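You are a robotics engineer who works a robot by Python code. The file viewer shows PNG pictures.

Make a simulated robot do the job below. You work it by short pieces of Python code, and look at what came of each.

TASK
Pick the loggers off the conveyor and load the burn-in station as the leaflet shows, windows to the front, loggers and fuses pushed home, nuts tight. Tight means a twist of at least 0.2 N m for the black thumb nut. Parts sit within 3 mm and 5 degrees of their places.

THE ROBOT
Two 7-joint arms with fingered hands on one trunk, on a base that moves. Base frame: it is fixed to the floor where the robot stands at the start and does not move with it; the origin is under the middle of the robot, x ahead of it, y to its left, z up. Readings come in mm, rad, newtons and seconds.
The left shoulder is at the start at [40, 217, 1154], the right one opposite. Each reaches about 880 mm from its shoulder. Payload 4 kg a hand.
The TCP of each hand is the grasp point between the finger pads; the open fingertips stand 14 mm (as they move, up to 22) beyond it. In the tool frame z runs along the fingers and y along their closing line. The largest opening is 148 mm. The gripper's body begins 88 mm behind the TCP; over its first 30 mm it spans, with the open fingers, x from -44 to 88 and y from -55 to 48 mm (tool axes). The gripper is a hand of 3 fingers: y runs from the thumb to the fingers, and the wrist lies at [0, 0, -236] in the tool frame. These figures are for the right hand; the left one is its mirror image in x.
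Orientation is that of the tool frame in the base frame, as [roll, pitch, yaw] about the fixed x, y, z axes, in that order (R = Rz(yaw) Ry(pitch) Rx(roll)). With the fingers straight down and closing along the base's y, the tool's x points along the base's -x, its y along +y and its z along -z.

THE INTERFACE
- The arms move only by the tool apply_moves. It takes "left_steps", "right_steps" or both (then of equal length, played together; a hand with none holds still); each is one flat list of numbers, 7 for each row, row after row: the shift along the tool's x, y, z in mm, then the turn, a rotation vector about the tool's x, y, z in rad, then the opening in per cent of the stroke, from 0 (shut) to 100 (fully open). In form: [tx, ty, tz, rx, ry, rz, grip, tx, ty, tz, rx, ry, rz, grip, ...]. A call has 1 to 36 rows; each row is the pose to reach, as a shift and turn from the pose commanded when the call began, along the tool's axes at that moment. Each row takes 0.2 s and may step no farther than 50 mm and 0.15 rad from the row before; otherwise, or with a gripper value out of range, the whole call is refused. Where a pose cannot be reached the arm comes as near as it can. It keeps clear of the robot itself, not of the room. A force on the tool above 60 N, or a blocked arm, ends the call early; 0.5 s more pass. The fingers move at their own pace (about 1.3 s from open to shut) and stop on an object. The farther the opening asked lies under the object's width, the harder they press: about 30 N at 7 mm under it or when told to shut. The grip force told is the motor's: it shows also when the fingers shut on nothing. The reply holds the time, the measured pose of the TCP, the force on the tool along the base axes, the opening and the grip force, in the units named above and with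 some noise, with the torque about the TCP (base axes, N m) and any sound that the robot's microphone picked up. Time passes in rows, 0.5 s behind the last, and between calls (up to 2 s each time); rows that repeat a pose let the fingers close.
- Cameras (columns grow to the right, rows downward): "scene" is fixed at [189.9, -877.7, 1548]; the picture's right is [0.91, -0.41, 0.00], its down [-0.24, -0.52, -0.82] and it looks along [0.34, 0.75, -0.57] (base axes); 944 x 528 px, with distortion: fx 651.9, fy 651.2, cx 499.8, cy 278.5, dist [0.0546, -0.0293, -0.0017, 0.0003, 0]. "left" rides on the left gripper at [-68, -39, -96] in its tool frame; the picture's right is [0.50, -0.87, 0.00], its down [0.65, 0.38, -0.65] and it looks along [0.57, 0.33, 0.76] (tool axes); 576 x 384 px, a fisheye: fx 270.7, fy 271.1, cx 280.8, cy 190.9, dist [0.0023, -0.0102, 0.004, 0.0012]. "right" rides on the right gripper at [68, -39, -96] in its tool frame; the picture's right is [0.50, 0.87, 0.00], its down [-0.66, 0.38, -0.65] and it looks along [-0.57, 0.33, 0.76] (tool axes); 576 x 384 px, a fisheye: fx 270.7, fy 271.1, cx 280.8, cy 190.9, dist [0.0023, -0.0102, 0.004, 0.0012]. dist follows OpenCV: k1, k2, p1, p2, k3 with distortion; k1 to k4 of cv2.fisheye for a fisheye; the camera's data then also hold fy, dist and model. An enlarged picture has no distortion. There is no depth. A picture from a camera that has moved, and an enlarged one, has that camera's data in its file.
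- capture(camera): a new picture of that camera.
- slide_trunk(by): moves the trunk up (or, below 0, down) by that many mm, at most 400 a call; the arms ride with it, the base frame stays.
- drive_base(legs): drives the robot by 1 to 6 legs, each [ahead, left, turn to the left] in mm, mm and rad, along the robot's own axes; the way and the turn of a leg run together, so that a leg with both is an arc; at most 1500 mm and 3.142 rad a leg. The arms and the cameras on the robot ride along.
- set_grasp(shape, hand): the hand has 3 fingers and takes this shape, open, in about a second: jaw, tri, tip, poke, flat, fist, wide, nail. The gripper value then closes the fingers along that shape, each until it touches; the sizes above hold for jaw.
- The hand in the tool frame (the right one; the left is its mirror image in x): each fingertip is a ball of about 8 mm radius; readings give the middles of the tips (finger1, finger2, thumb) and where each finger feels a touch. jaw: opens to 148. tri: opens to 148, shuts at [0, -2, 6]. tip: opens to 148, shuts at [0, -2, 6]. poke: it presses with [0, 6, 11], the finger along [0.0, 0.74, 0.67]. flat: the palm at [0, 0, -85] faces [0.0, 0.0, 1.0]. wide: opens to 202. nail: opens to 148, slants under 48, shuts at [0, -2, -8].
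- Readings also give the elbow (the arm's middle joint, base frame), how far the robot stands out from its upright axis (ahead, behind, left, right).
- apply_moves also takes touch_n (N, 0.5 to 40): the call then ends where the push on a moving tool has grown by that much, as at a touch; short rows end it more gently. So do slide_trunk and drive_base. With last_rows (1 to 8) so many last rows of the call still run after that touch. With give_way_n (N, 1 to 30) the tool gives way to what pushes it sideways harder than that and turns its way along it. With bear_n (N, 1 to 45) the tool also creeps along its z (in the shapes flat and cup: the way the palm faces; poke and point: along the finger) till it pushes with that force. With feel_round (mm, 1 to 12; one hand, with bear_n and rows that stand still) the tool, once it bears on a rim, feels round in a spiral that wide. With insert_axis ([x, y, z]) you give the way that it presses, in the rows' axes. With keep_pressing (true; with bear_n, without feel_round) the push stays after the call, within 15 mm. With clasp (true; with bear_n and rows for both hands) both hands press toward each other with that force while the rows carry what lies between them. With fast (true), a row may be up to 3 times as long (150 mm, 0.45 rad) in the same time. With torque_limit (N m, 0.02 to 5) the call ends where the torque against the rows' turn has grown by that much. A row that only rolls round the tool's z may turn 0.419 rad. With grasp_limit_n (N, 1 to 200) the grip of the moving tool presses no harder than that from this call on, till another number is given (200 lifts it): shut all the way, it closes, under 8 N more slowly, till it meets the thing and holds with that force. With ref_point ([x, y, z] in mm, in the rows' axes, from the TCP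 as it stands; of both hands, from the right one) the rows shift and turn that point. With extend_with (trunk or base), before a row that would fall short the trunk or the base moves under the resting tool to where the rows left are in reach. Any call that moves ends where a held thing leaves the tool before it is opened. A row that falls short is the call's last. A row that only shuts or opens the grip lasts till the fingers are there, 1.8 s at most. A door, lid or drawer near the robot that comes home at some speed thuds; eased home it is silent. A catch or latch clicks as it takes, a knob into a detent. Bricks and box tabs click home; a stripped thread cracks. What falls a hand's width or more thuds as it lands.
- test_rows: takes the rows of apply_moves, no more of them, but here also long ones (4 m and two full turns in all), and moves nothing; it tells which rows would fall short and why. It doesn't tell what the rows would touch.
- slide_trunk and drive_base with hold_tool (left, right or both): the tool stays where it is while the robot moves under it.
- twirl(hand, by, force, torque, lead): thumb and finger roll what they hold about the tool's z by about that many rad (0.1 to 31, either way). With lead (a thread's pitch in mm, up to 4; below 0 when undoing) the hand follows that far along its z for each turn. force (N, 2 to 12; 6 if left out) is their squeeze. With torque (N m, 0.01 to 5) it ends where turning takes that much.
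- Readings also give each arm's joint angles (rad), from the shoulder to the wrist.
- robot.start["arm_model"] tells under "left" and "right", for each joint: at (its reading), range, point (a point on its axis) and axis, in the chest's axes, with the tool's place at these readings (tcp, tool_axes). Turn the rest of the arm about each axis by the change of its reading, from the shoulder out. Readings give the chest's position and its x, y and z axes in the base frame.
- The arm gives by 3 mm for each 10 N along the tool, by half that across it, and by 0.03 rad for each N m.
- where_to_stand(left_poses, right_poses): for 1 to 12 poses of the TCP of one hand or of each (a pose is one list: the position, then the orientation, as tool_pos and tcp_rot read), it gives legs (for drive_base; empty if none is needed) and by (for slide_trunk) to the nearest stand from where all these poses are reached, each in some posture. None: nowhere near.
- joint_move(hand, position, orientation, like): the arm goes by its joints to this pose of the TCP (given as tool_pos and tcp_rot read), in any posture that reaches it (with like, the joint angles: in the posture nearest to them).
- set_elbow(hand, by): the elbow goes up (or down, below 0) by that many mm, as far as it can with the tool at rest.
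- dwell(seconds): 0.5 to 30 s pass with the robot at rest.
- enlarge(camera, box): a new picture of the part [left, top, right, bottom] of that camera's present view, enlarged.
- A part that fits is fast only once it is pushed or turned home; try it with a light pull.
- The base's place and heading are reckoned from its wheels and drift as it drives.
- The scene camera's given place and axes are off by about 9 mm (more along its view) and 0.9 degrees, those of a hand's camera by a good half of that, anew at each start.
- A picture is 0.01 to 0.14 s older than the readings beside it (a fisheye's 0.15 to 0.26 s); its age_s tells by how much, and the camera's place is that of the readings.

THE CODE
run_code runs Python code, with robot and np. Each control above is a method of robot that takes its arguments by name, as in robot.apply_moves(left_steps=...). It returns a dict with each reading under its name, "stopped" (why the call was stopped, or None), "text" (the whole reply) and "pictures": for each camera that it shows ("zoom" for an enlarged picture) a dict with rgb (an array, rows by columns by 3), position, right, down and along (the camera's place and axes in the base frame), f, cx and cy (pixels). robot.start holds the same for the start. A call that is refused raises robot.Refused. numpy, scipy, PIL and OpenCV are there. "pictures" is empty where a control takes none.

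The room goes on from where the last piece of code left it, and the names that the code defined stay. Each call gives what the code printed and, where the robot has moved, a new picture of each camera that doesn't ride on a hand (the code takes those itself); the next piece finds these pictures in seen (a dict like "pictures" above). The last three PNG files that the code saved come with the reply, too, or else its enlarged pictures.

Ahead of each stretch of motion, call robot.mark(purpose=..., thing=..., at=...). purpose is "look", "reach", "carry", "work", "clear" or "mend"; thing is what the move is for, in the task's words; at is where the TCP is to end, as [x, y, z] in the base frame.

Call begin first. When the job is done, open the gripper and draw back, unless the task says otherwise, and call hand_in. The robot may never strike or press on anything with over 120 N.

Request:
begin()

```text
The code runs in /workdir/runs/start0.
time_s: 0.0
left_tool_pos: [524.1, 74.5, 1189.8]
left_tcp_rot: [3.141, -0.001, -3.14]
left_ft_force: [0.7, -0.7, -0.6]
left_ft_torque: [0.01, 0.02, -0.02]
left_opening: 148.1
left_gripper_force: 0.1
left_shape: jaw
left_fingertips: [[-70.8, 41.5, 6.0], [70.8, 41.0, 6.5], [0.9, -81.8, 6.0]]
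left_joint angles: [2.197, 0.244, -1.784, 1.187, -1.759, 2.183, -1.407]
left_elbow: [337.5, 276.7, 1359.6]
right_tool_pos: [366.0, -267.5, 1206.6]
right_tcp_rot: [3.14, 0.0, 3.14]
right_ft_force: [0.4, 0.7, -0.4]
right_ft_torque: [0.04, 0.01, 0.0]
right_opening: 148.0
right_gripper_force: 0.0
right_shape: jaw
right_fingertips: [[71.1, 41.4, 6.7], [-71.1, 40.5, 6.3], [-0.6, -82.0, 5.5]]
right_joint angles: [-0.178, 2.543, 0.522, 1.873, -1.145, 1.733, 1.642]
right_elbow: [120.0, -409.4, 1456.7]
trunk travel left (down, up): [-325.0, 181.0]
robot x, y, heading: [-3.1, 1.8, 0.0]
stands out: [618.0, 276.0, 351.0, 490.0]
chest position: [4.8, -0.5, 1153.4]
chest axes: [[1.0, 0.0, -0.0039], [0.0, 1.0, 0.0008], [0.0039, -0.0008, 1.0]]
at 0 s; pictures: scene
```

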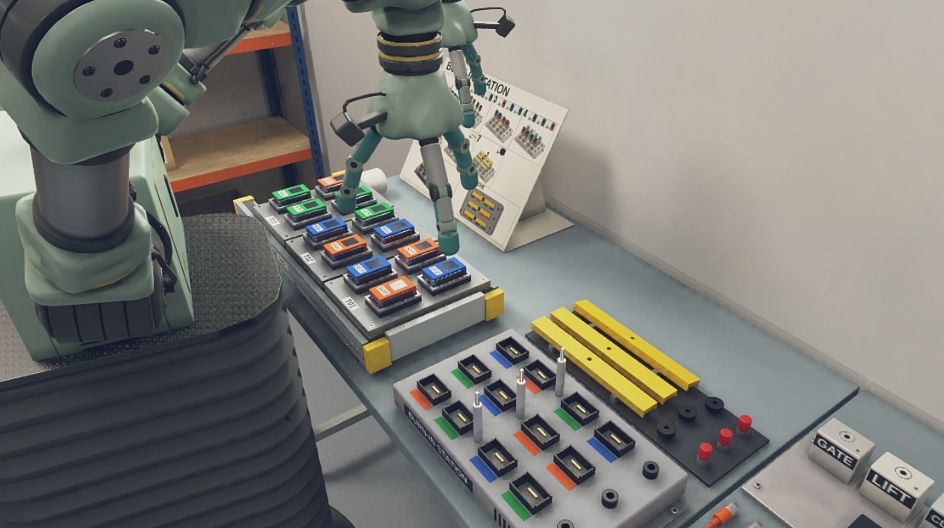

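```python
from PIL import Image
import json
print({k:v for k,v in robot.start.items() if k not in('pictures','text')})
def save(p,n): Image.fromarray(p['rgb']).save(n)
for c in ['left','right']:
    r=robot.capture(c); p=r['pictures'][c]; save(p,c+'.png'); print({k:v for k,v in p.items() if k!='rgb'})
r=robot.enlarge('scene',[390,50,600,260]); save(r['pictures']['zoom'],'z.png'); print({k:v for k,v in r['pictures']['zoom'].items() if k!='rgb'}, r['pictures']['zoom']['rgb'].shape)
```

```text
{'stopped': None, 'time_s': 0.0, 'left_tool_pos': [524.1, 74.5, 1189.8], 'left_tcp_rot': [3.141, -0.001, -3.14], 'left_ft_force': [0.7, -0.7, -0.6], 'left_ft_torque': [0.01, 0.02, -0.02], 'left_opening': 148.1, 'left_gripper_force': 0.1, 'left_shape': 'jaw', 'left_fingertips': [[-70.8, 41.5, 6.0], [70.8, 41.0, 6.5], [0.9, -81.8, 6.0]], 'left_joint angles': [2.197, 0.244, -1.784, 1.187, -1.759, 2.183, -1.407], 'left_elbow': [337.5, 276.7, 1359.6], 'right_tool_pos': [366.0, -267.5, 1206.6], 'right_tcp_rot': [3.14, 0.0, 3.14], 'right_ft_force': [0.4, 0.7, -0.4], 'right_ft_torque': [0.04, 0.01, 0.0], 'right_opening': 148.0, 'right_gripper_force': 0.0, 'right_shape': 'jaw', 'right_fingertips': [[71.1, 41.4, 6.7], [-71.1, 40.5, 6.3], [-0.6, -82.0, 5.5]], 'right_joint angles': [-0.178, 2.543, 0.522, 1.873, -1.145, 1.733, 1.642], 'right_elbow': [120.0, -409.4, 1456.7], 'trunk travel left (down, up)': [-325.0, 181.0], 'robot x, y, heading': [-3.1, 1.8, 0.0], 'stands out': [618.0, 276.0, 351.0, 490.0], 'chest position': [4.8, -0.5, 1153.4], 'chest axes': [[1.0, 0.0, -0.0039], [0.0, 1.0, 0.0008], [0.0039, -0.0008, 1.0]], 'arm_model': {'left': {'at': [2.19685, 0.24504, -1.78408, 1.18682, -1.75877, 2.18306, -1.40639], 'range': [[-1.15192, 2.96706], [-0.40143, 2.56563], [-2.56563, 2.56563], [0.03491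, 2.51327], [-2.86234, 2.86234], [-2.86234, 2.86234], [-3.00197, 3.00197]], 'point': [[35.5, 147.4, 0.8], [35.5, 217.5, 0.8], [121.4, 244.2, 63.4], [331.3, 277.8, 208.5], [401.8, 225.2, 241.3], [512.6, 76.3, 276.4], [513.0, 76.3, 221.4]], 'axis': [[0.0, -1.0, 0.0008], [-0.5892, 0.0007, 0.808], [-0.7839, -0.2431, -0.5714], [0.5343, 0.2047, -0.8201], [-0.5869, 0.788, -0.1857], [0.1375, 0.855, 0.5002], [-0.007, 0.0011, 1.0]], 'slides': [False, False, False, False, False, False, False], 'tcp': [514.3, 76.1, 40.7], 'tool_axes': [[-1.0, -0.0009, -0.007], [-0.0009, 1.0, -0.0011], [0.007, -0.0011, -1.0]]}, 'right': {'at': [-0.17872, 2.54382, 0.52203, 1.87309, -1.14459, 1.73259, 1.64218], 'range': [[-1.15192, 2.96706], [-0.40143, 2.56563], [-2.56563, 2.56563], [0.03491, 2.51327], [-2.86234, 2.86234], [-2.86234, 2.86234], [-3.00197, 3.00197]], 'point': [[35.5, -145.4, 1.1], [35.5, -215.6, 1.1], [51.3, -277.2, 90.4], [115.1, -408.5, 302.4], [200.1, -371.1, 315.9], [354.8, -265.2, 292.7], [355.2, -265.2, 237.7]], 'axis': [[0.0, -1.0, 0.0008], [-0.9847, 0.0001, 0.174], [0.1438, -0.5622, 0.8144], [-0.4061, 0.717, 0.5666], [0.8187, 0.5609, -0.123], [-0.0559, 0.8636, -0.5011], [0.0081, -0.0005, -1.0]], 'slides': [False, False, False, False, False, False, False], 'tcp': [356.7, -265.3, 57.0], 'tool_axes': [[-1.0, 0.002, -0.0081], [0.002, 1.0, -0.0005], [0.0081, -0.0005, -1.0]]}}}
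Traceback (most recent call last):
  File "code1", line 6, in <module>
    r=robot.capture(c); p=r['pictures'][c]; save(p,c+'.png'); print({k:v for k,v in p.items() if k!='rgb'})
TypeError: Robot.__getattr__.<locals>.call() takes 0 positional arguments but 1 was given
at 0 s; pictures: none, as the robot has not moved
```

```python
def info(p): return {k:(np.round(v,4).tolist() if not isinstance(v,str) else v) for k,v in p.items() if k!='rgb'}
def cap(c,n=None):
    p=robot.capture(camera=c)['pictures'][c]
    if n: save(p,n)
    return p
def zoom(c,box,n=None):
    p=robot.enlarge(camera=c,box=[int(b) for b in box])['pictures']['zoom']
    if n: save(p,n)
    return p
L0=cap('left','left.png'); R0=cap('right','right.png'); print(info(L0),info(R0))
S0=cap('scene'); print(info(S0))
z=zoom('scene',[390,50,600,260],'z.png'); print(info(z),z['rgb'].shape)
```

```text
{'position': [591.3, 34.8, 1285.4], 'right': [-0.4996, -0.8663, -0.0001], 'down': [-0.6543, 0.3772, 0.6555], 'along': [-0.5678, 0.3276, -0.7552], 'f': 270.7, 'cx': 280.8, 'cy': 190.9, 'fy': 271.1, 'dist': [0.0023, -0.0102, 0.004, 0.0012], 'model': 'fisheye', 'age_s': 0.185} {'position': [296.8, -306.5, 1302.1], 'right': [-0.4978, 0.8672, 0.0014], 'down': [0.656, 0.3755, 0.6547], 'along': [0.5673, 0.3268, -0.7559], 'f': 270.7, 'cx': 280.8, 'cy': 190.9, 'fy': 271.1, 'dist': [0.0023, -0.0102, 0.004, 0.0012], 'model': 'fisheye', 'age_s': 0.177}
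{'position': [189.9, -877.7, 1548.0], 'right': [0.911, -0.4123, 0.0], 'down': [-0.2367, -0.5229, -0.8189], 'along': [0.3377, 0.746, -0.574], 'f': 651.9, 'cx': 499.8, 'cy': 278.5, 'fy': 651.2, 'dist': [0.0546, -0.0293, -0.0017, 0.0003, 0.0], 'model': 'radial', 'age_s': 0.092}
{'position': [189.9, -877.7, 1548.0], 'right': [0.911, -0.4123, 0.0], 'down': [-0.2367, -0.5229, -0.8189], 'along': [0.3377, 0.746, -0.574], 'f': 1636.0, 'cx': 483.9, 'cy': 569.3, 'age_s': 0.092} (523, 944, 3)
at 0 s; pictures: left.png, right.png, z.png
```

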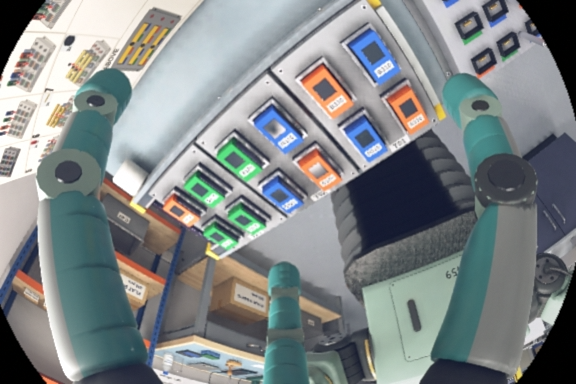

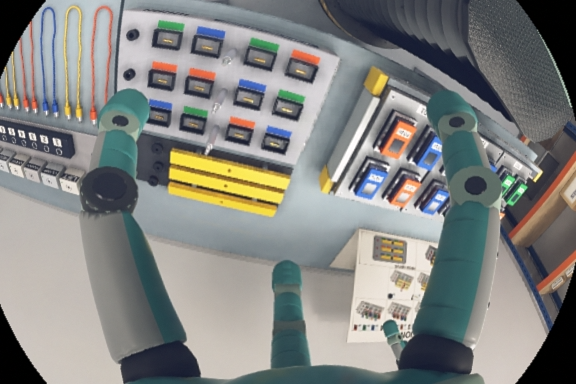

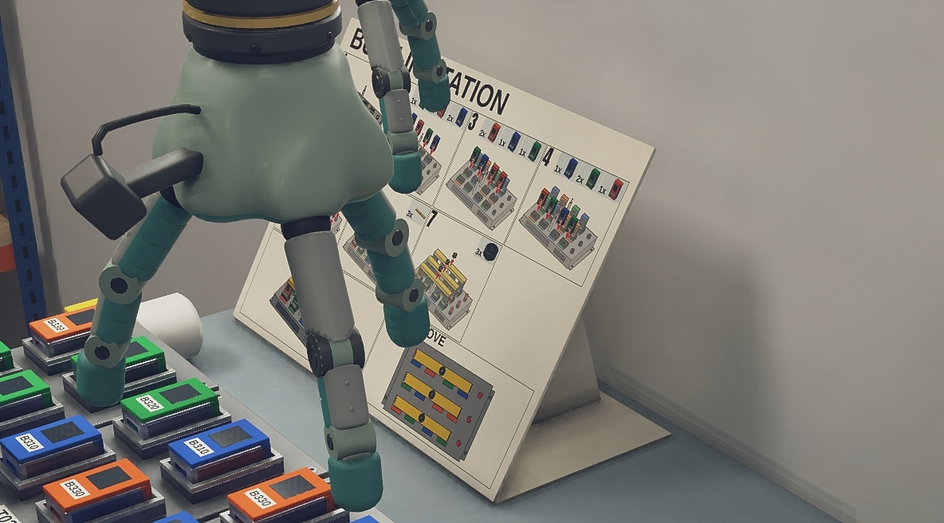

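```python
z=zoom('left',[0,0,190,180],'z1.png');print(info(z),z['rgb'].shape)
z=zoom('right',[335,220,455,350],'z2.png');print(info(z))
z=zoom('scene',[380,280,800,528],'z3.png')
```

```text
{'position': [591.3, 34.8, 1285.4], 'right': [-0.4996, -0.8663, -0.0001], 'down': [-0.6543, 0.3772, 0.6555], 'along': [-0.5678, 0.3276, -0.7552], 'f': 274.0, 'cx': 587.3, 'cy': 587.3, 'age_s': 0.185} (576, 576, 3)
{'position': [296.8, -306.5, 1302.1], 'right': [-0.4978, 0.8672, 0.0014], 'down': [0.656, 0.3755, 0.6547], 'along': [0.5673, 0.3268, -0.7559], 'f': 830.5, 'cx': -162.4, 'cy': -90.9, 'age_s': 0.177}
at 0 s; pictures: z1.png, z2.png, z3.png
```

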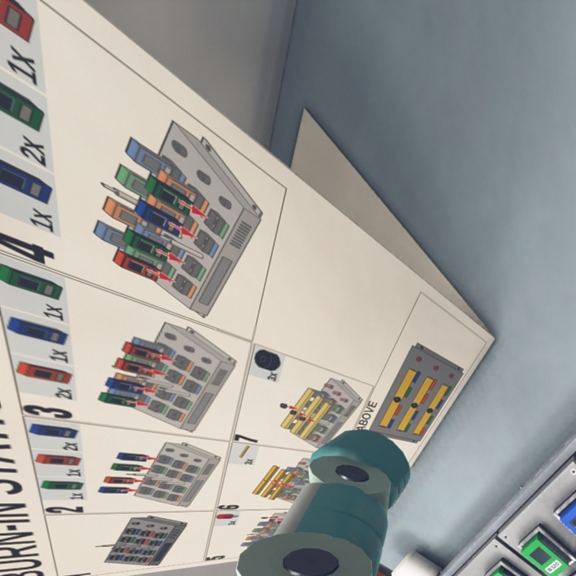

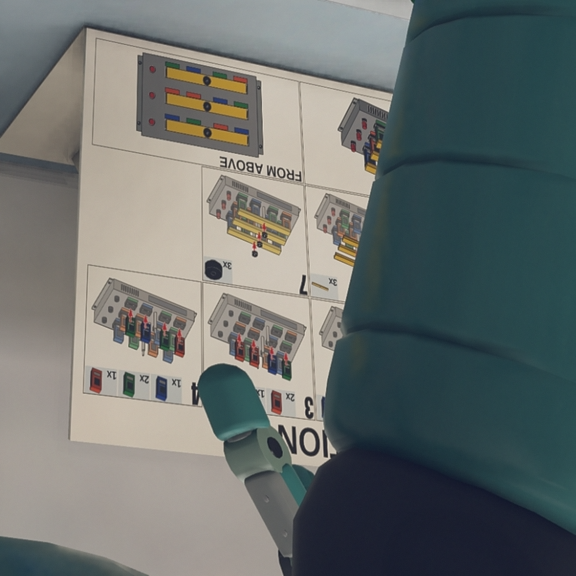

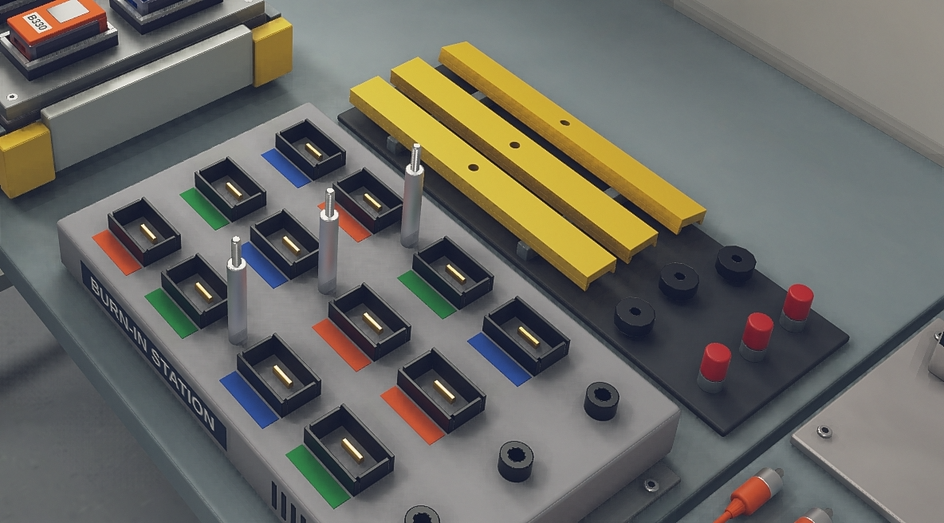

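```python
import cv2
def zr(c,box,n,rot=0,sc=1.5):
    p=zoom(c,box); im=np.rot90(p['rgb'],rot)
    im=cv2.resize(np.ascontiguousarray(im),None,fx=sc,fy=sc,interpolation=cv2.INTER_CUBIC); Image.fromarray(im).save(n); return p
zr('left',[0,95,50,150],'z1.png',-1)
zr('left',[0,130,50,185],'z2.png',-1)
zr('left',[0,30,70,110],'z3.png',-1)
```

```text
at 0 s; pictures: z1.png, z2.png, z3.png
```

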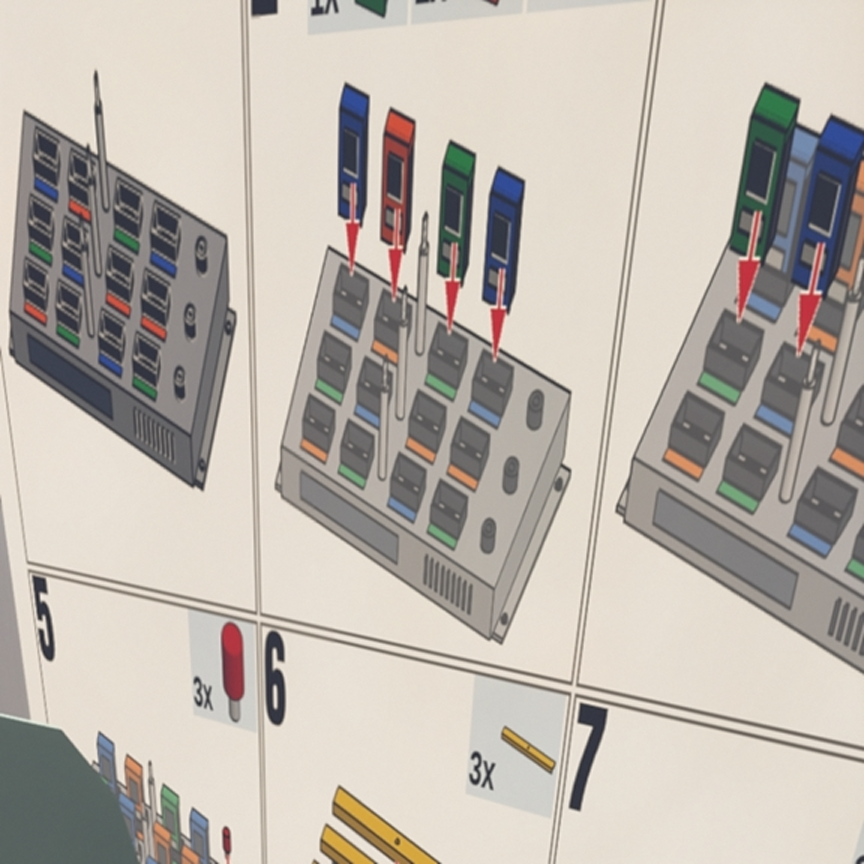

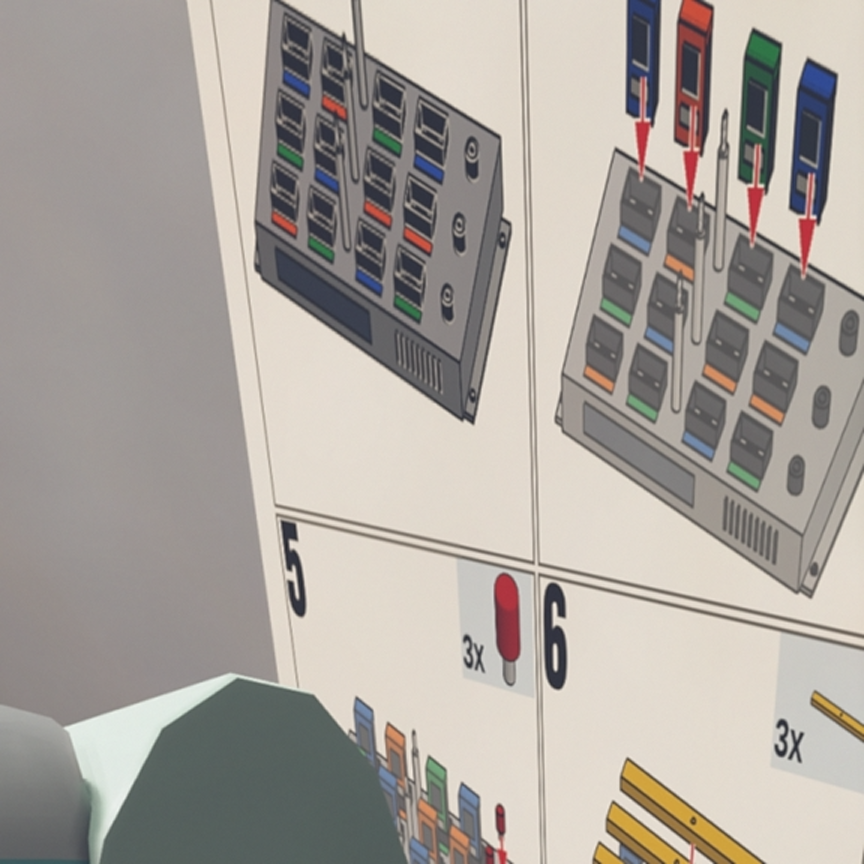

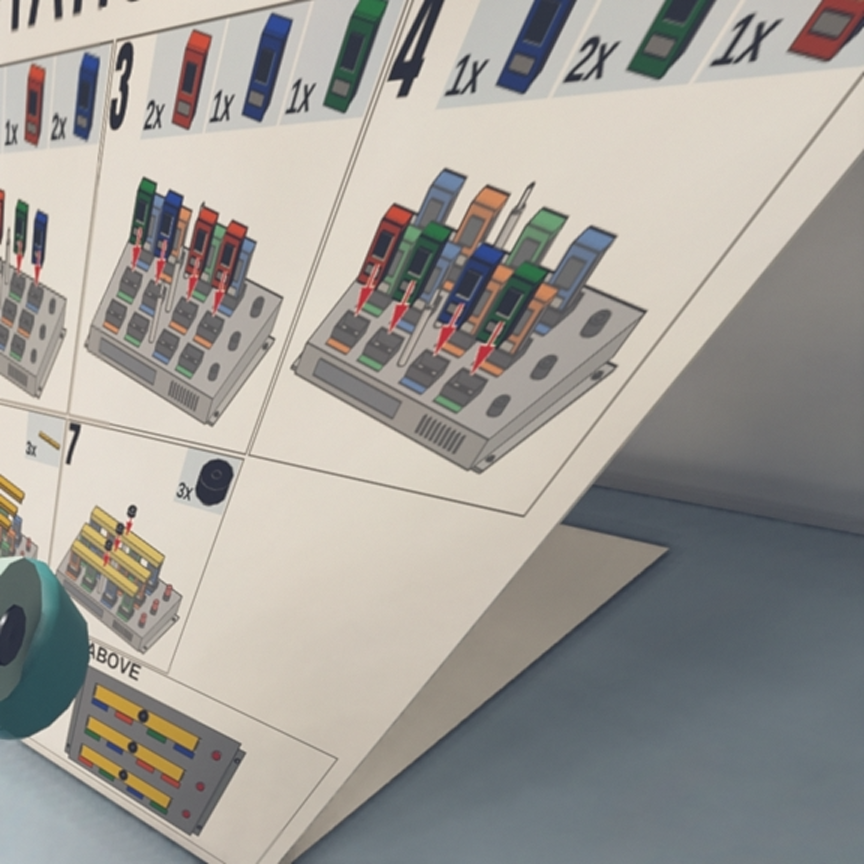

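```python
z=zoom('scene',[225,165,515,380],'z1.png')
z=zoom('scene',[335,230,495,330],'z2.png')
zr('left',[280,10,450,180],'z3.png',0)
```

```text
at 0 s; pictures: z1.png, z2.png, z3.png
```

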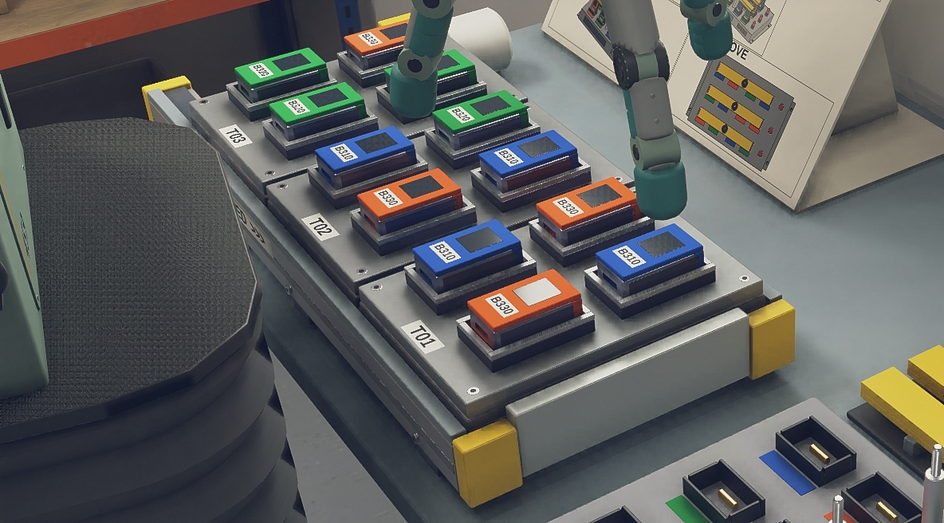

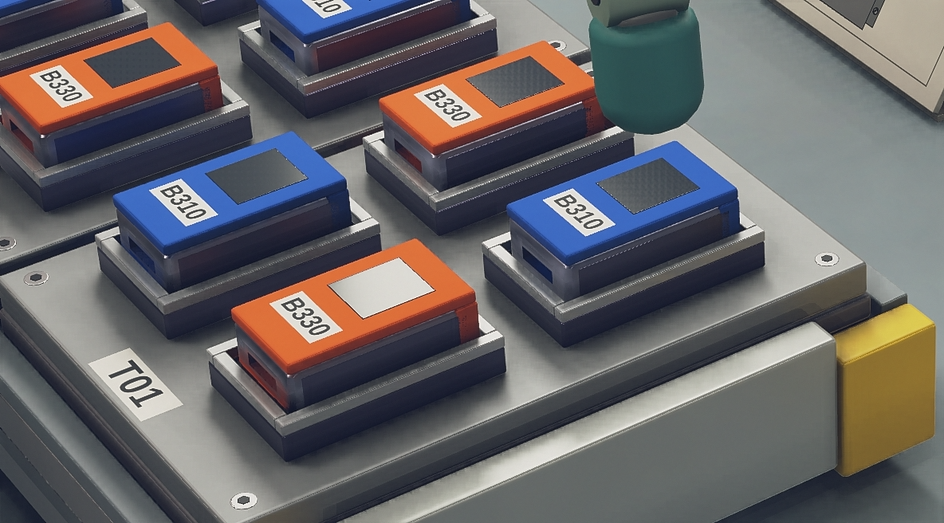

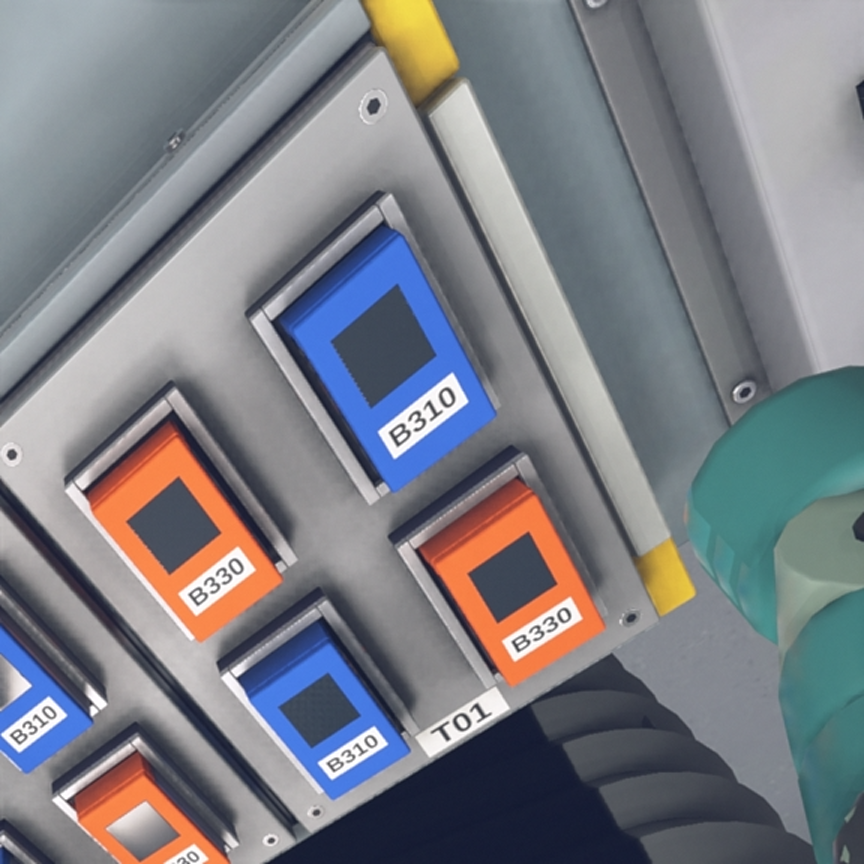

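```python
Z={}
Z['r_st']=zoom('right',[110,0,350,230],'z1.png'); print(info(Z['r_st']))
Z['r_cv']=zoom('right',[310,55,470,225],'z2.png'); print(info(Z['r_cv']))
Z['l_cv']=zoom('left',[280,10,450,180],'z3.png'); print(info(Z['l_cv']))
Z['s_st']=zoom('scene',[380,280,800,528]); print(info(Z['s_st']))
Z['s_cv']=zoom('scene',[335,230,495,330]); print(info(Z['s_cv']))
Z['s_cvall']=zoom('scene',[225,165,515,380]); print(info(Z['s_cvall']))
```

```text
{'position': [296.8, -306.5, 1302.1], 'right': [-0.4978, 0.8672, 0.0014], 'down': [0.656, 0.3755, 0.6547], 'along': [0.5673, 0.3268, -0.7559], 'f': 462.0, 'cx': 429.0, 'cy': 488.3, 'age_s': 0.177}
{'position': [296.8, -306.5, 1302.1], 'right': [-0.4978, 0.8672, 0.0014], 'down': [0.656, 0.3755, 0.6547], 'along': [0.5673, 0.3268, -0.7559], 'f': 687.0, 'cx': -74.8, 'cy': 468.7, 'age_s': 0.177}
{'position': [591.3, 34.8, 1285.4], 'right': [-0.4996, -0.8663, -0.0001], 'down': [-0.6543, 0.3772, 0.6555], 'along': [-0.5678, 0.3276, -0.7552], 'f': 632.3, 'cx': 7.2, 'cy': 601.2, 'age_s': 0.185}
{'position': [189.9, -877.7, 1548.0], 'right': [0.911, -0.4123, 0.0], 'down': [-0.2367, -0.5229, -0.8189], 'along': [0.3377, 0.746, -0.574], 'f': 1382.0, 'cx': 283.8, 'cy': -3.4, 'age_s': 0.092}
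{'position': [189.9, -877.7, 1548.0], 'right': [0.911, -0.4123, 0.0], 'down': [-0.2367, -0.5229, -0.8189], 'along': [0.3377, 0.746, -0.574], 'f': 3409.2, 'cx': 914.0, 'cy': 253.4, 'age_s': 0.092}
{'position': [189.9, -877.7, 1548.0], 'right': [0.911, -0.4123, 0.0], 'down': [-0.2367, -0.5229, -0.8189], 'along': [0.3377, 0.746, -0.574], 'f': 1586.9, 'cx': 785.1, 'cy': 275.8, 'age_s': 0.092}
at 0 s; pictures: z1.png, z2.png, z3.png
```

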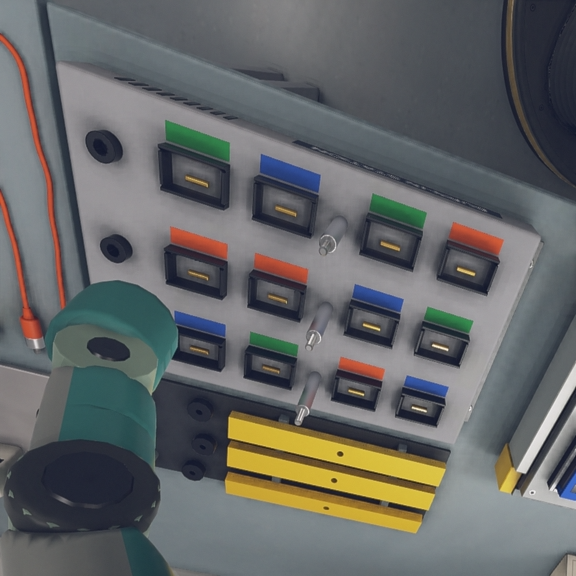

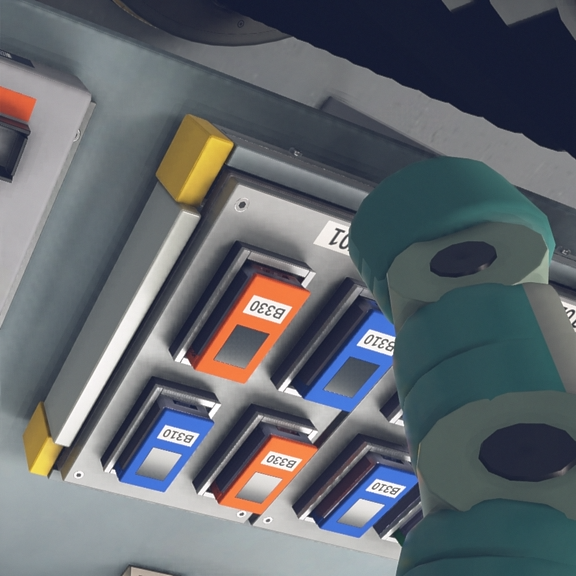

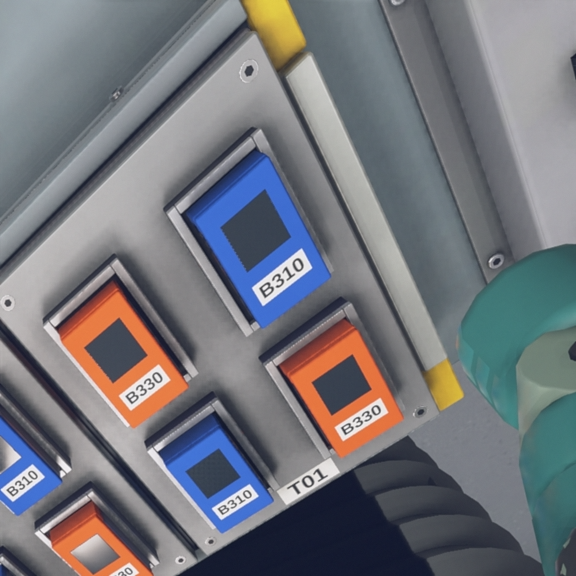

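```python
from scipy.spatial.transform import Rotation as Rot
from scipy.optimize import least_squares
np.set_printoptions(precision=2,suppress=True,linewidth=160)
def camR(p):
    M=np.array([p['right'],p['down'],p['along']],float).T
    u,s,vt=np.linalg.svd(M); return u@vt
def cdir(p,uv):
    u,v=uv
    m=p.get('model')
    if m=='fisheye':
        K=np.array([[p['f'],0,p['cx']],[0,p['fy'],p['cy']],[0,0,1.]])
        x=(u-p['cx'])/p['f']; y=(v-p['cy'])/p['fy']; td=np.hypot(x,y); k=p['dist']; t=td
        for _ in range(20): t=td/(1+k[0]*t**2+k[1]*t**4+k[2]*t**6+k[3]*t**8)
        d=np.array([np.sin(t)*x/max(td,1e-9),np.sin(t)*y/max(td,1e-9),np.cos(t)])
    elif m=='radial':
        K=np.array([[p['f'],0,p['cx']],[0,p['fy'],p['cy']],[0,0,1.]])
        x,y=cv2.undistortPoints(np.array([[[u,v]]],float),K,np.array(p['dist'],float))[0,0]; d=np.array([x,y,1])
    else: d=np.array([(u-p['cx'])/p['f'],(v-p['cy'])/p['f'],1])
    return d/np.linalg.norm(d)
def ray(p,uv): return np.array(p['position'],float),camR(p)@cdir(p,uv)
def proj(p,X):
    X=np.atleast_2d(np.array(X,float)); c=(X-np.array(p['position']))@camR(p); m=p.get('model')
    if m=='fisheye':
        r=np.hypot(c[:,0],c[:,1]); t=np.arctan2(r,c[:,2]); k=p['dist']; td=t*(1+k[0]*t**2+k[1]*t**4+k[2]*t**6+k[3]*t**8)
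        return np.c_[p['cx']+p['f']*td*c[:,0]/r,p['cy']+p['fy']*td*c[:,1]/r]
    if m=='radial':
        K=np.array([[p['f'],0,p['cx']],[0,p['fy'],p['cy']],[0,0,1.]])
        return cv2.projectPoints(c,np.zeros(3),np.zeros(3),K,np.array(p['dist'],float))[0][:,0]
    return np.c_[p['cx']+p['f']*c[:,0]/c[:,2],p['cy']+p['f']*c[:,1]/c[:,2]]
def tri(obs):
    A=np.zeros((3,3));b=np.zeros(3);rs=[ray(p,uv) for p,uv in obs]
    for o,d in rs: M=np.eye(3)-np.outer(d,d);A+=M;b+=M@o
    X=np.linalg.solve(A,b); return X,np.array([np.linalg.norm(np.cross(X-o,d)) for o,d in rs])
def onz(p,uv,z):
    o,d=ray(p,uv); return o+d*(z-o[2])/d[2]
pts={
'scrFR':[(Z['s_cv'],(243,500)),(Z['r_cv'],(242,204.5)),(Z['l_cv'],(419.5,412))],
'scrBR':[(Z['s_cv'],(827,259)),(Z['r_cv'],(79,474.5)),(Z['l_cv'],(248.5,70.5))],
'scrBL':[(Z['s_cv'],(558,45)),(Z['r_cv'],(242,514)),(Z['l_cv'],(7.5,302.5))],
'scrFL':[(Z['s_cv'],(36,278)),(Z['l_cv'],(210,541))],
'o_FR':[(Z['s_cv'],(288,371)),(Z['r_cv'],(257,273)),(Z['l_cv'],(402,420))],
'o_FL':[(Z['s_cv'],(232,307)),(Z['r_cv'],(310,291)),(Z['l_cv'],(341,457))],
'o_BR':[(Z['s_cv'],(476,293)),(Z['r_cv'],(195,370)),(Z['l_cv'],(353,330))],
'o_BL':[(Z['s_cv'],(417,238)),(Z['r_cv'],(246,382)),(Z['l_cv'],(288,376))],
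'post1':[(Z['s_st'],(236,238)),(Z['r_st'],(323,251))],
'post2':[(Z['s_st'],(330,190)),(Z['r_st'],(309,347))],
'post3':[(Z['s_st'],(416,145)),(Z['r_st'],(298,422))],
'bar1':[(Z['s_st'],(474,167)),(Z['r_st'],(340,454))],
'bar2':[(Z['s_st'],(515,145)),(Z['r_st'],(334,480.5))],
'bar3':[(Z['s_st'],(565,123)),(Z['r_st'],(326,508))],
'nut1':[(Z['s_st'],(635,313)),(Z['r_st'],(198,411))],
'nut2':[(Z['s_st'],(679,277)),(Z['r_st'],(202,445))],
'nut3':[(Z['s_st'],(737,258)),(Z['r_st'],(191,472))],
'fh2':[(Z['s_st'],(516,455)),(Z['r_st'],(113,249))],
'fh1':[(Z['s_st'],(422,518)),(Z['r_st'],(100,146))],
'c00':[(Z['s_st'],(148,232)),(Z['r_st'],(466,271))],
'c03':[(Z['s_st'],(352,449)),(Z['r_st'],(197,181))],
'c20':[(Z['s_st'],(314,151)),(Z['r_st'],(420,409))],
'c23':[(Z['s_st'],(529,336)),(Z['r_st'],(200,352))],
'c02':[(Z['s_st'],(283,374)),(Z['r_st'],(286,211))],
'c01':[(Z['s_st'],(204,291)),(Z['r_st'],(391,246))],
'stFL':[(Z['s_st'],(58,222)),(Z['r_st'],(541,235))],
}
for k,o in pts.items(): print(k,*tri(o))
```

```text
scrFR [328.78 -95.34 926.24] [4.6  5.37 1.95]
scrBR [531.38 -50.12 923.32] [4.47 7.69 4.13]
scrBL [498.05  88.25 927.84] [5.99 1.02 6.91]
scrFL [298.06  40.   922.5 ] [1.96 1.96]
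o_FR [349.23 -76.62 953.83] [5.18 5.36 1.68]
o_FL [342.44 -42.87 954.95] [3.73 4.21 1.12]
o_BR [411.68 -61.74 953.23] [4.86 6.16 2.1 ]
o_BL [403.65 -27.78 952.97] [4.25 5.69 1.87]
post1 [ 406.72 -327.1   957.53] [1.19 1.19]
post2 [ 477.17 -311.29  955.86] [0.74 0.74]
post3 [ 547.37 -295.47  955.43] [0.08 0.08]
bar1 [ 638.39 -233.13  852.65] [1.28 1.28]
bar2 [ 680.53 -223.66  852.26] [1.85 1.85]
bar3 [ 732.61 -214.34  849.39] [2.34 2.34]
nut1 [ 666.81 -395.88  845.81] [1.68 1.68]
nut2 [ 713.59 -381.59  845.78] [1.39 1.39]
nut3 [ 761.14 -384.31  847.25] [1.91 1.91]
fh2 [ 513.64 -482.41  883.82] [0.05 0.05]
fh1 [ 443.62 -497.3   885.96] [0.77 0.77]
c00 [ 385.79 -217.95  873.07] [0.7 0.7]
c03 [ 433.39 -434.84  875.42] [0.23 0.23]
c20 [ 528.82 -183.72  867.6 ] [0.32 0.32]
c23 [ 575.55 -403.04  873.08] [1.3 1.3]
c02 [ 419.19 -368.62  875.02] [0.61 0.61]
c01 [ 400.8  -283.69  872.7 ] [0.79 0.79]
stFL [ 332.43 -177.88  868.22] [1.81 1.81]
at 0 s; pictures: none, as the robot has not moved
```

```python
th=np.radians(12.6); U=np.array([np.cos(th),np.sin(th),0]); V=np.array([-np.sin(th),np.cos(th),0]); W=np.array([0,0,1.])
T=np.array([U,V,W])
for k,o in pts.items(): print(k,T@tri(o)[0])
Z['l_cv2']=zoom('left',[140,80,360,270],'z1.png')
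z=zoom('scene',[310,90,510,270],'z2.png'); Z['s_hand']=z
z=zoom('scene',[470,320,600,420],'z3.png'); Z['s_sock']=z
```

```text
scrFR [ 300.06 -164.77  926.24]
scrBR [ 507.65 -164.83  923.32]
scrBL [505.3  -22.52 927.84]
scrFL [299.61 -25.99 922.5 ]
o_FR [ 324.11 -150.96  953.83]
o_FL [ 324.85 -116.54  954.95]
o_BR [ 388.29 -150.06  953.23]
o_BL [ 387.87 -115.16  952.97]
post1 [ 325.57 -407.94  957.53]
post2 [ 397.77 -407.89  955.86]
post3 [ 469.73 -407.76  955.43]
bar1 [ 572.16 -366.78  852.65]
bar2 [ 615.35 -366.73  852.26]
bar3 [ 668.2  -368.99  849.39]
nut1 [ 564.4  -531.8   845.81]
nut2 [ 613.16 -528.07  845.78]
nut3 [ 658.98 -541.09  847.25]
fh2 [ 396.03 -582.83  883.82]
fh1 [ 324.46 -582.09  885.96]
c00 [ 328.95 -296.86  873.07]
c03 [ 328.1  -518.91  875.42]
c20 [ 476.01 -294.65  867.6 ]
c23 [ 473.77 -518.89  873.08]
c02 [ 328.68 -451.19  875.02]
c01 [ 329.26 -364.29  872.7 ]
stFL [ 285.62 -246.11  868.22]
at 0 s; pictures: z1.png, z2.png, z3.png
```

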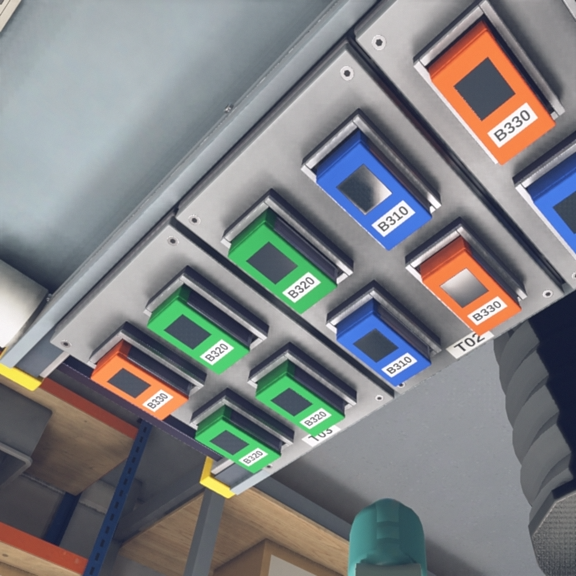

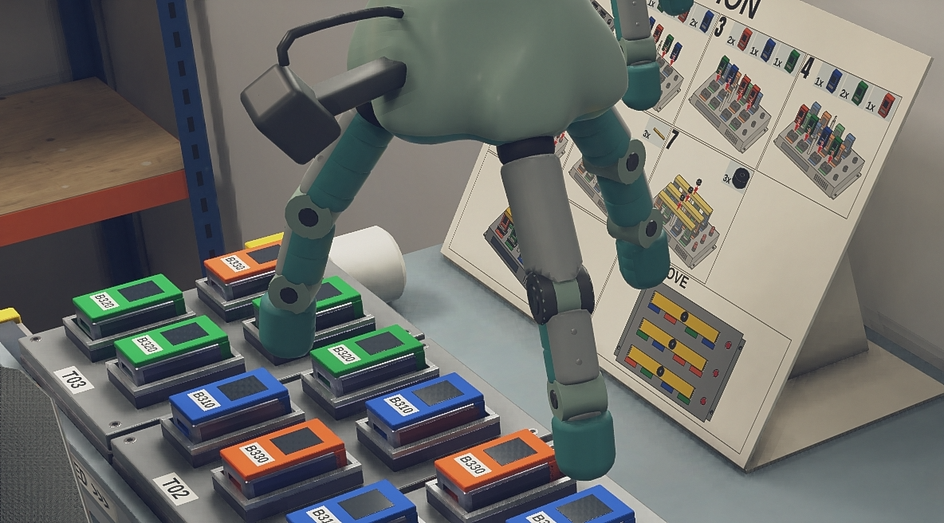

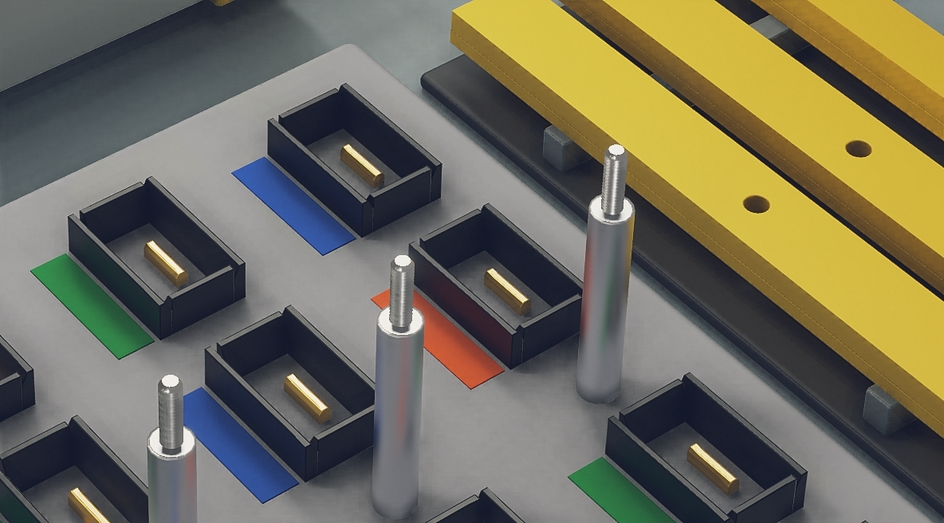

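```python
def tb(u,v,z): return u*U+v*V+z*W
def rpy(R): return Rot.from_matrix(R).as_euler('xyz').tolist()
def Rm(e): return Rot.from_euler('xyz',e).as_matrix()
def frame(y,z): return np.array([np.cross(y,z),y,z]).T
lp={'N0':(362,395),'N1':(215,470)}
for k,uv in {'F1':(484,88),'F2':(365,188),'F3':(272,261),'F4':(187,331),'F5':(128,381),'N2':(461,287),'N3':(373,343),'N4':(290,401),'N5':(230,440)}.items(): print(k,T@onz(Z['l_cv2'],uv,954))
for k,uv in {'N0':(342,384),'N1':(211,473),'F0':(256,229),'F1':(116,349)}.items(): print(k,T@onz(Z['l_cv'],uv,954))
for a in [35,45,55]:
    ar=np.radians(a)
    Rp=frame(np.cos(ar)*U-np.sin(ar)*W,-np.sin(ar)*U-np.cos(ar)*W); Rq=frame(np.cos(ar)*W+np.sin(ar)*U,np.cos(ar)*U-np.sin(ar)*W)
    P=[list(tb(u,v,960))+rpy(Rp) for u in(370,460) for v in(-132,260)]
    Q=[list(tb(u,v,925))+rpy(Rq) for u in(320,465) for v in(-296,-519)]
    for h in ['left','right']:
        print(a,h,robot.where_to_stand(**{h+'_poses':P+Q})['text'])
```

```text
F1 [461.64 -57.8  954.  ]
F2 [461.97  28.3  954.  ]
F3 [464.93 107.92 954.  ]
F4 [466.33 197.38 954.  ]
F5 [466.64 271.85 954.  ]
N2 [366.    30.98 954.  ]
N3 [369.   108.23 954.  ]
N4 [368.32 197.67 954.  ]
N5 [370.17 270.03 954.  ]
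N0 [ 365.01 -136.22  954.  ]
N1 [365.27 -56.74 954.  ]
F0 [ 462.26 -137.7   954.  ]
F1 [461.69 -58.17 954.  ]
35 left legs: [[0.0, -150.0, 0.0], [0.0, 0.0, -0.524]]
by: 0.0
35 right legs: [[-75.0, 75.0, 0.0], [0.0, 0.0, 1.047]]
by: 0.0
45 left legs: [[0.0, -150.0, 0.0], [0.0, 0.0, -0.524]]
by: 0.0
45 right legs: [[0.0, 0.0, 1.571]]
by: 0.0
55 left legs: [[75.0, -150.0, 0.0], [0.0, 0.0, -0.524]]
by: -200.0
55 right legs: [[0.0, 0.0, 1.571]]
by: 0.0
at 0 s; pictures: scene
```

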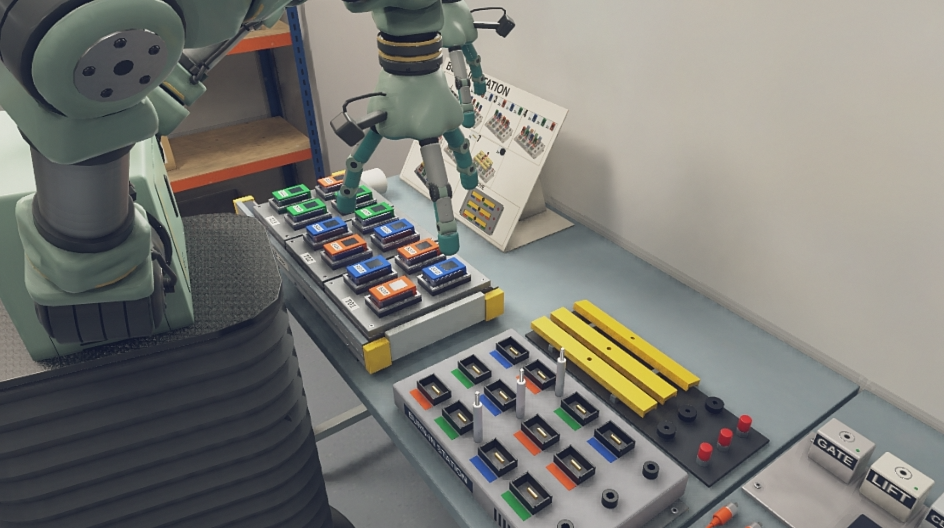

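```python
AM=robot.start['arm_model']
def fk(h,q,chest=np.array([4.8,-0.5,1153.4]),CA=np.array(robot.start['chest axes']).T):
    m=AM[h]; P=[np.array(p,float) for p in m['point']]; A=[np.array(a,float)/np.linalg.norm(a) for a in m['axis']]
    t=np.array(m['tcp'],float); R=np.array(m['tool_axes'],float).T
    for i in range(7):
        Q=Rot.from_rotvec(A[i]*(q[i]-m['at'][i])).as_matrix()
        for j in range(i+1,7): P[j]=P[i]+Q@(P[j]-P[i]); A[j]=Q@A[j]
        t=P[i]+Q@(t-P[i]); R=Q@R
    return chest+CA@t,CA@R,[chest+CA@p for p in P]
for h in['left','right']:
    t,R,P=fk(h,robot.start[h+'_joint angles']); print(t,rpy(R),np.array(P))
ST=dict(robot.start)
CMD={h:(np.array(ST[h+'_tool_pos']),Rm(ST[h+'_tcp_rot'])) for h in('left','right')}
GR={'left':100.,'right':100.}
def rows(h,poses):
    p0,R0=CMD[h]; out=[]
    for p,R,g in poses: out+= list(R0.T@(p-p0))+list(Rot.from_matrix(R0.T@R).as_rotvec())+[float(g)]
    return [float(x) for x in out]
Rdown=frame(U,-W)   # thumb toward the robot
def handover(psi,beta,c):
    # logger axes at the handover: top direction lu, window normal ln ; beta = tilt of logger from flat
    hd=np.cos(psi)*U+np.sin(psi)*V
    lu=np.cos(beta)*hd+np.sin(beta)*W; ln=-np.sin(beta)*hd+np.cos(beta)*W
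    # c: centre of the logger
    RL=frame(lu,-ln); pL=c+lu*(13-32)+ln*(4+6)
    RR=frame(-ln,-lu); pR=c+lu*(54+6-32)+ln*(-11)
    return (pL,RL),(pR,RR)
for psi,beta in [(-90,45),(-60,45),(-45,45),(-30,45),(-60,60),(-45,60),(0,45)]:
    c=tb(430,-190,1040)
    (pL,RL),(pR,RR)=handover(np.radians(psi),np.radians(beta),c)
    Lp=[(tb(440,-137,1100),Rdown,35),(tb(440,-137,955),Rdown,35),(tb(440,-137,1020),Rdown,35),(pL,RL,35),(pL,RL,35),(pL-RL[:,2]*60,RL,35),(tb(440,-50,1020),Rdown,35)]
    Rp=[(tb(400,-400,1150),Rdown,35),(pR-RR[:,2]*100,RR,35),(pR-RR[:,2]*100,RR,35),(pR-RR[:,2]*60,RR,35),(pR,RR,35),(pR,RR,35),(tb(475,-296,990),Rdown,35)]
    try: print(psi,beta,robot.test_rows(left_steps=rows('left',Lp),right_steps=rows('right',Rp))['text'])
    except Exception as e: print(psi,beta,e)
```

```text
[ 519.15   75.14 1192.13] [3.1411213466579704, 0.003465226060363147, 3.1408557815350497] [[  40.3   146.9  1154.18]
 [  40.3   217.   1154.24]
 [ 126.46  243.54 1216.55]
 [ 336.93  276.76 1360.91]
 [ 407.5   224.04 1393.37]
 [ 518.28   74.97 1427.84]
 [ 518.48   75.06 1372.84]]
[ 361.67 -266.03 1209.  ] [3.140811959124009, 0.004841068750261357, 3.139392829575855] [[  40.3  -145.9  1154.25]
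 [  40.3  -216.1  1154.19]
 [  56.38 -277.85 1243.34]
 [ 120.84 -409.5  1454.93]
 [ 205.89 -372.14 1468.22]
 [ 360.54 -266.23 1444.71]
 [ 360.76 -266.16 1389.71]]
-90 45 left hand would fall short: row 6 (row 6: joint 7 at its end (1 is at the shoulder); short by 58.0 mm and 0.035 rad; another posture of the arm reaches the last pose; with extend_with the robot looks for a place from which the rows are in reach)
right hand would fall short: row 2, 3, 4, 5, 6, 7 (row 2: joint 1, 7 at its end (1 is at the shoulder); short by 88.0 mm and 1.292 rad; another posture of the arm reaches the last pose; with extend_with the robot looks for a place from which the rows are in reach)
left fingertips at the last pose, as now bent (base frame): [[494.0, -13.0, 1015.0], [463.0, 126.0, 1015.0], [358.0, 30.0, 1015.0]]
right fingertips at the last pose, as now bent (base frame): [[552.0, -106.0, 985.0], [583.0, -245.0, 986.0], [447.0, -202.0, 985.0]]
-60 45 right hand would fall short: row 2, 3, 4, 5, 6, 7 (row 2: joint 1, 2 at its end (1 is at the shoulder); short by 79.0 mm and 0.698 rad; another posture of the arm reaches the last pose; with extend_with the robot looks for a place from which the rows are in reach)
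left fingertips at the last pose, as now bent (base frame): [[494.0, -13.0, 1015.0], [463.0, 126.0, 1015.0], [358.0, 30.0, 1015.0]]
right fingertips at the last pose, as now bent (base frame): [[552.0, -106.0, 985.0], [583.0, -245.0, 986.0], [447.0, -202.0, 985.0]]
-45 45 right hand would fall short: row 2, 3, 4, 5, 6, 7 (row 2: joint 1, 2 at its end (1 is at the shoulder); short by 110.0 mm and 0.716 rad; another posture of the arm reaches the last pose; with extend_with the robot looks for a place from which the rows are in reach)
left fingertips at the last pose, as now bent (base frame): [[494.0, -13.0, 1015.0], [463.0, 126.0, 1015.0], [358.0, 30.0, 1015.0]]
right fingertips at the last pose, as now bent (base frame): [[552.0, -106.0, 985.0], [583.0, -245.0, 986.0], [447.0, -202.0, 985.0]]
-30 45 right hand would fall short: row 2, 3, 4, 5, 6, 7 (row 2: joint 2 at its end (1 is at the shoulder); short by 139.0 mm and 0.698 rad; another posture of the arm reaches the last pose; with extend_with the robot looks for a place from which the rows are in reach)
left fingertips at the last pose, as now bent (base frame): [[494.0, -13.0, 1015.0], [463.0, 126.0, 1015.0], [358.0, 30.0, 1015.0]]
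right fingertips at the last pose, as now bent (base frame): [[552.0, -106.0, 985.0], [583.0, -245.0, 986.0], [447.0, -202.0, 985.0]]
-60 60 left hand would fall short: row 4, 5, 6, 7 (row 4: joint 5 at its end (1 is at the shoulder); short by 5.0 mm and 0.192 rad; another posture of the arm reaches the last pose; with extend_with the robot looks for a place from which the rows are in reach)
right hand would fall short: row 2, 3, 4, 5, 6, 7 (row 2: joint 1, 7 at its end (1 is at the shoulder); short by 99.0 mm and 0.716 rad; another posture of the arm reaches the last pose; with extend_with the robot looks for a place from which the rows are in reach)
left fingertips at the last pose, as now bent (base frame): [[494.0, -13.0, 1015.0], [463.0, 126.0, 1015.0], [358.0, 30.0, 1015.0]]
right fingertips at the last pose, as now bent (base frame): [[552.0, -106.0, 985.0], [583.0, -245.0, 986.0], [447.0, -202.0, 985.0]]
-45 60 left hand would fall short: row 4, 5, 6, 7 (row 4: joint 5 at its end (1 is at the shoulder); short by 6.0 mm and 0.157 rad; another posture of the arm reaches the last pose; with extend_with the robot looks for a place from which the rows are in reach)
right hand would fall short: row 2, 3, 4, 5, 6, 7 (row 2: joint 1, 2 at its end (1 is at the shoulder); short by 99.0 mm and 0.524 rad; another posture of the arm reaches the last pose; with extend_with the robot looks for a place from which the rows are in reach)
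left fingertips at the last pose, as now bent (base frame): [[494.0, -13.0, 1015.0], [463.0, 126.0, 1015.0], [358.0, 30.0, 1015.0]]
right fingertips at the last pose, as now bent (base frame): [[552.0, -106.0, 985.0], [583.0, -245.0, 986.0], [447.0, -202.0, 985.0]]
0 45 right hand would fall short: row 2, 3, 4, 5, 6, 7 (row 2: joint 1, 2 at its end (1 is at the shoulder); short by 183.0 mm and 0.611 rad; another posture of the arm reaches the last pose; with extend_with the robot looks for a place from which the rows are in reach)
left fingertips at the last pose, as now bent (base frame): [[494.0, -13.0, 1015.0], [463.0, 126.0, 1015.0], [358.0, 30.0, 1015.0]]
right fingertips at the last pose, as now bent (base frame): [[552.0, -106.0, 985.0], [583.0, -245.0, 986.0], [447.0, -202.0, 985.0]]
at 0 s; pictures: scene
```

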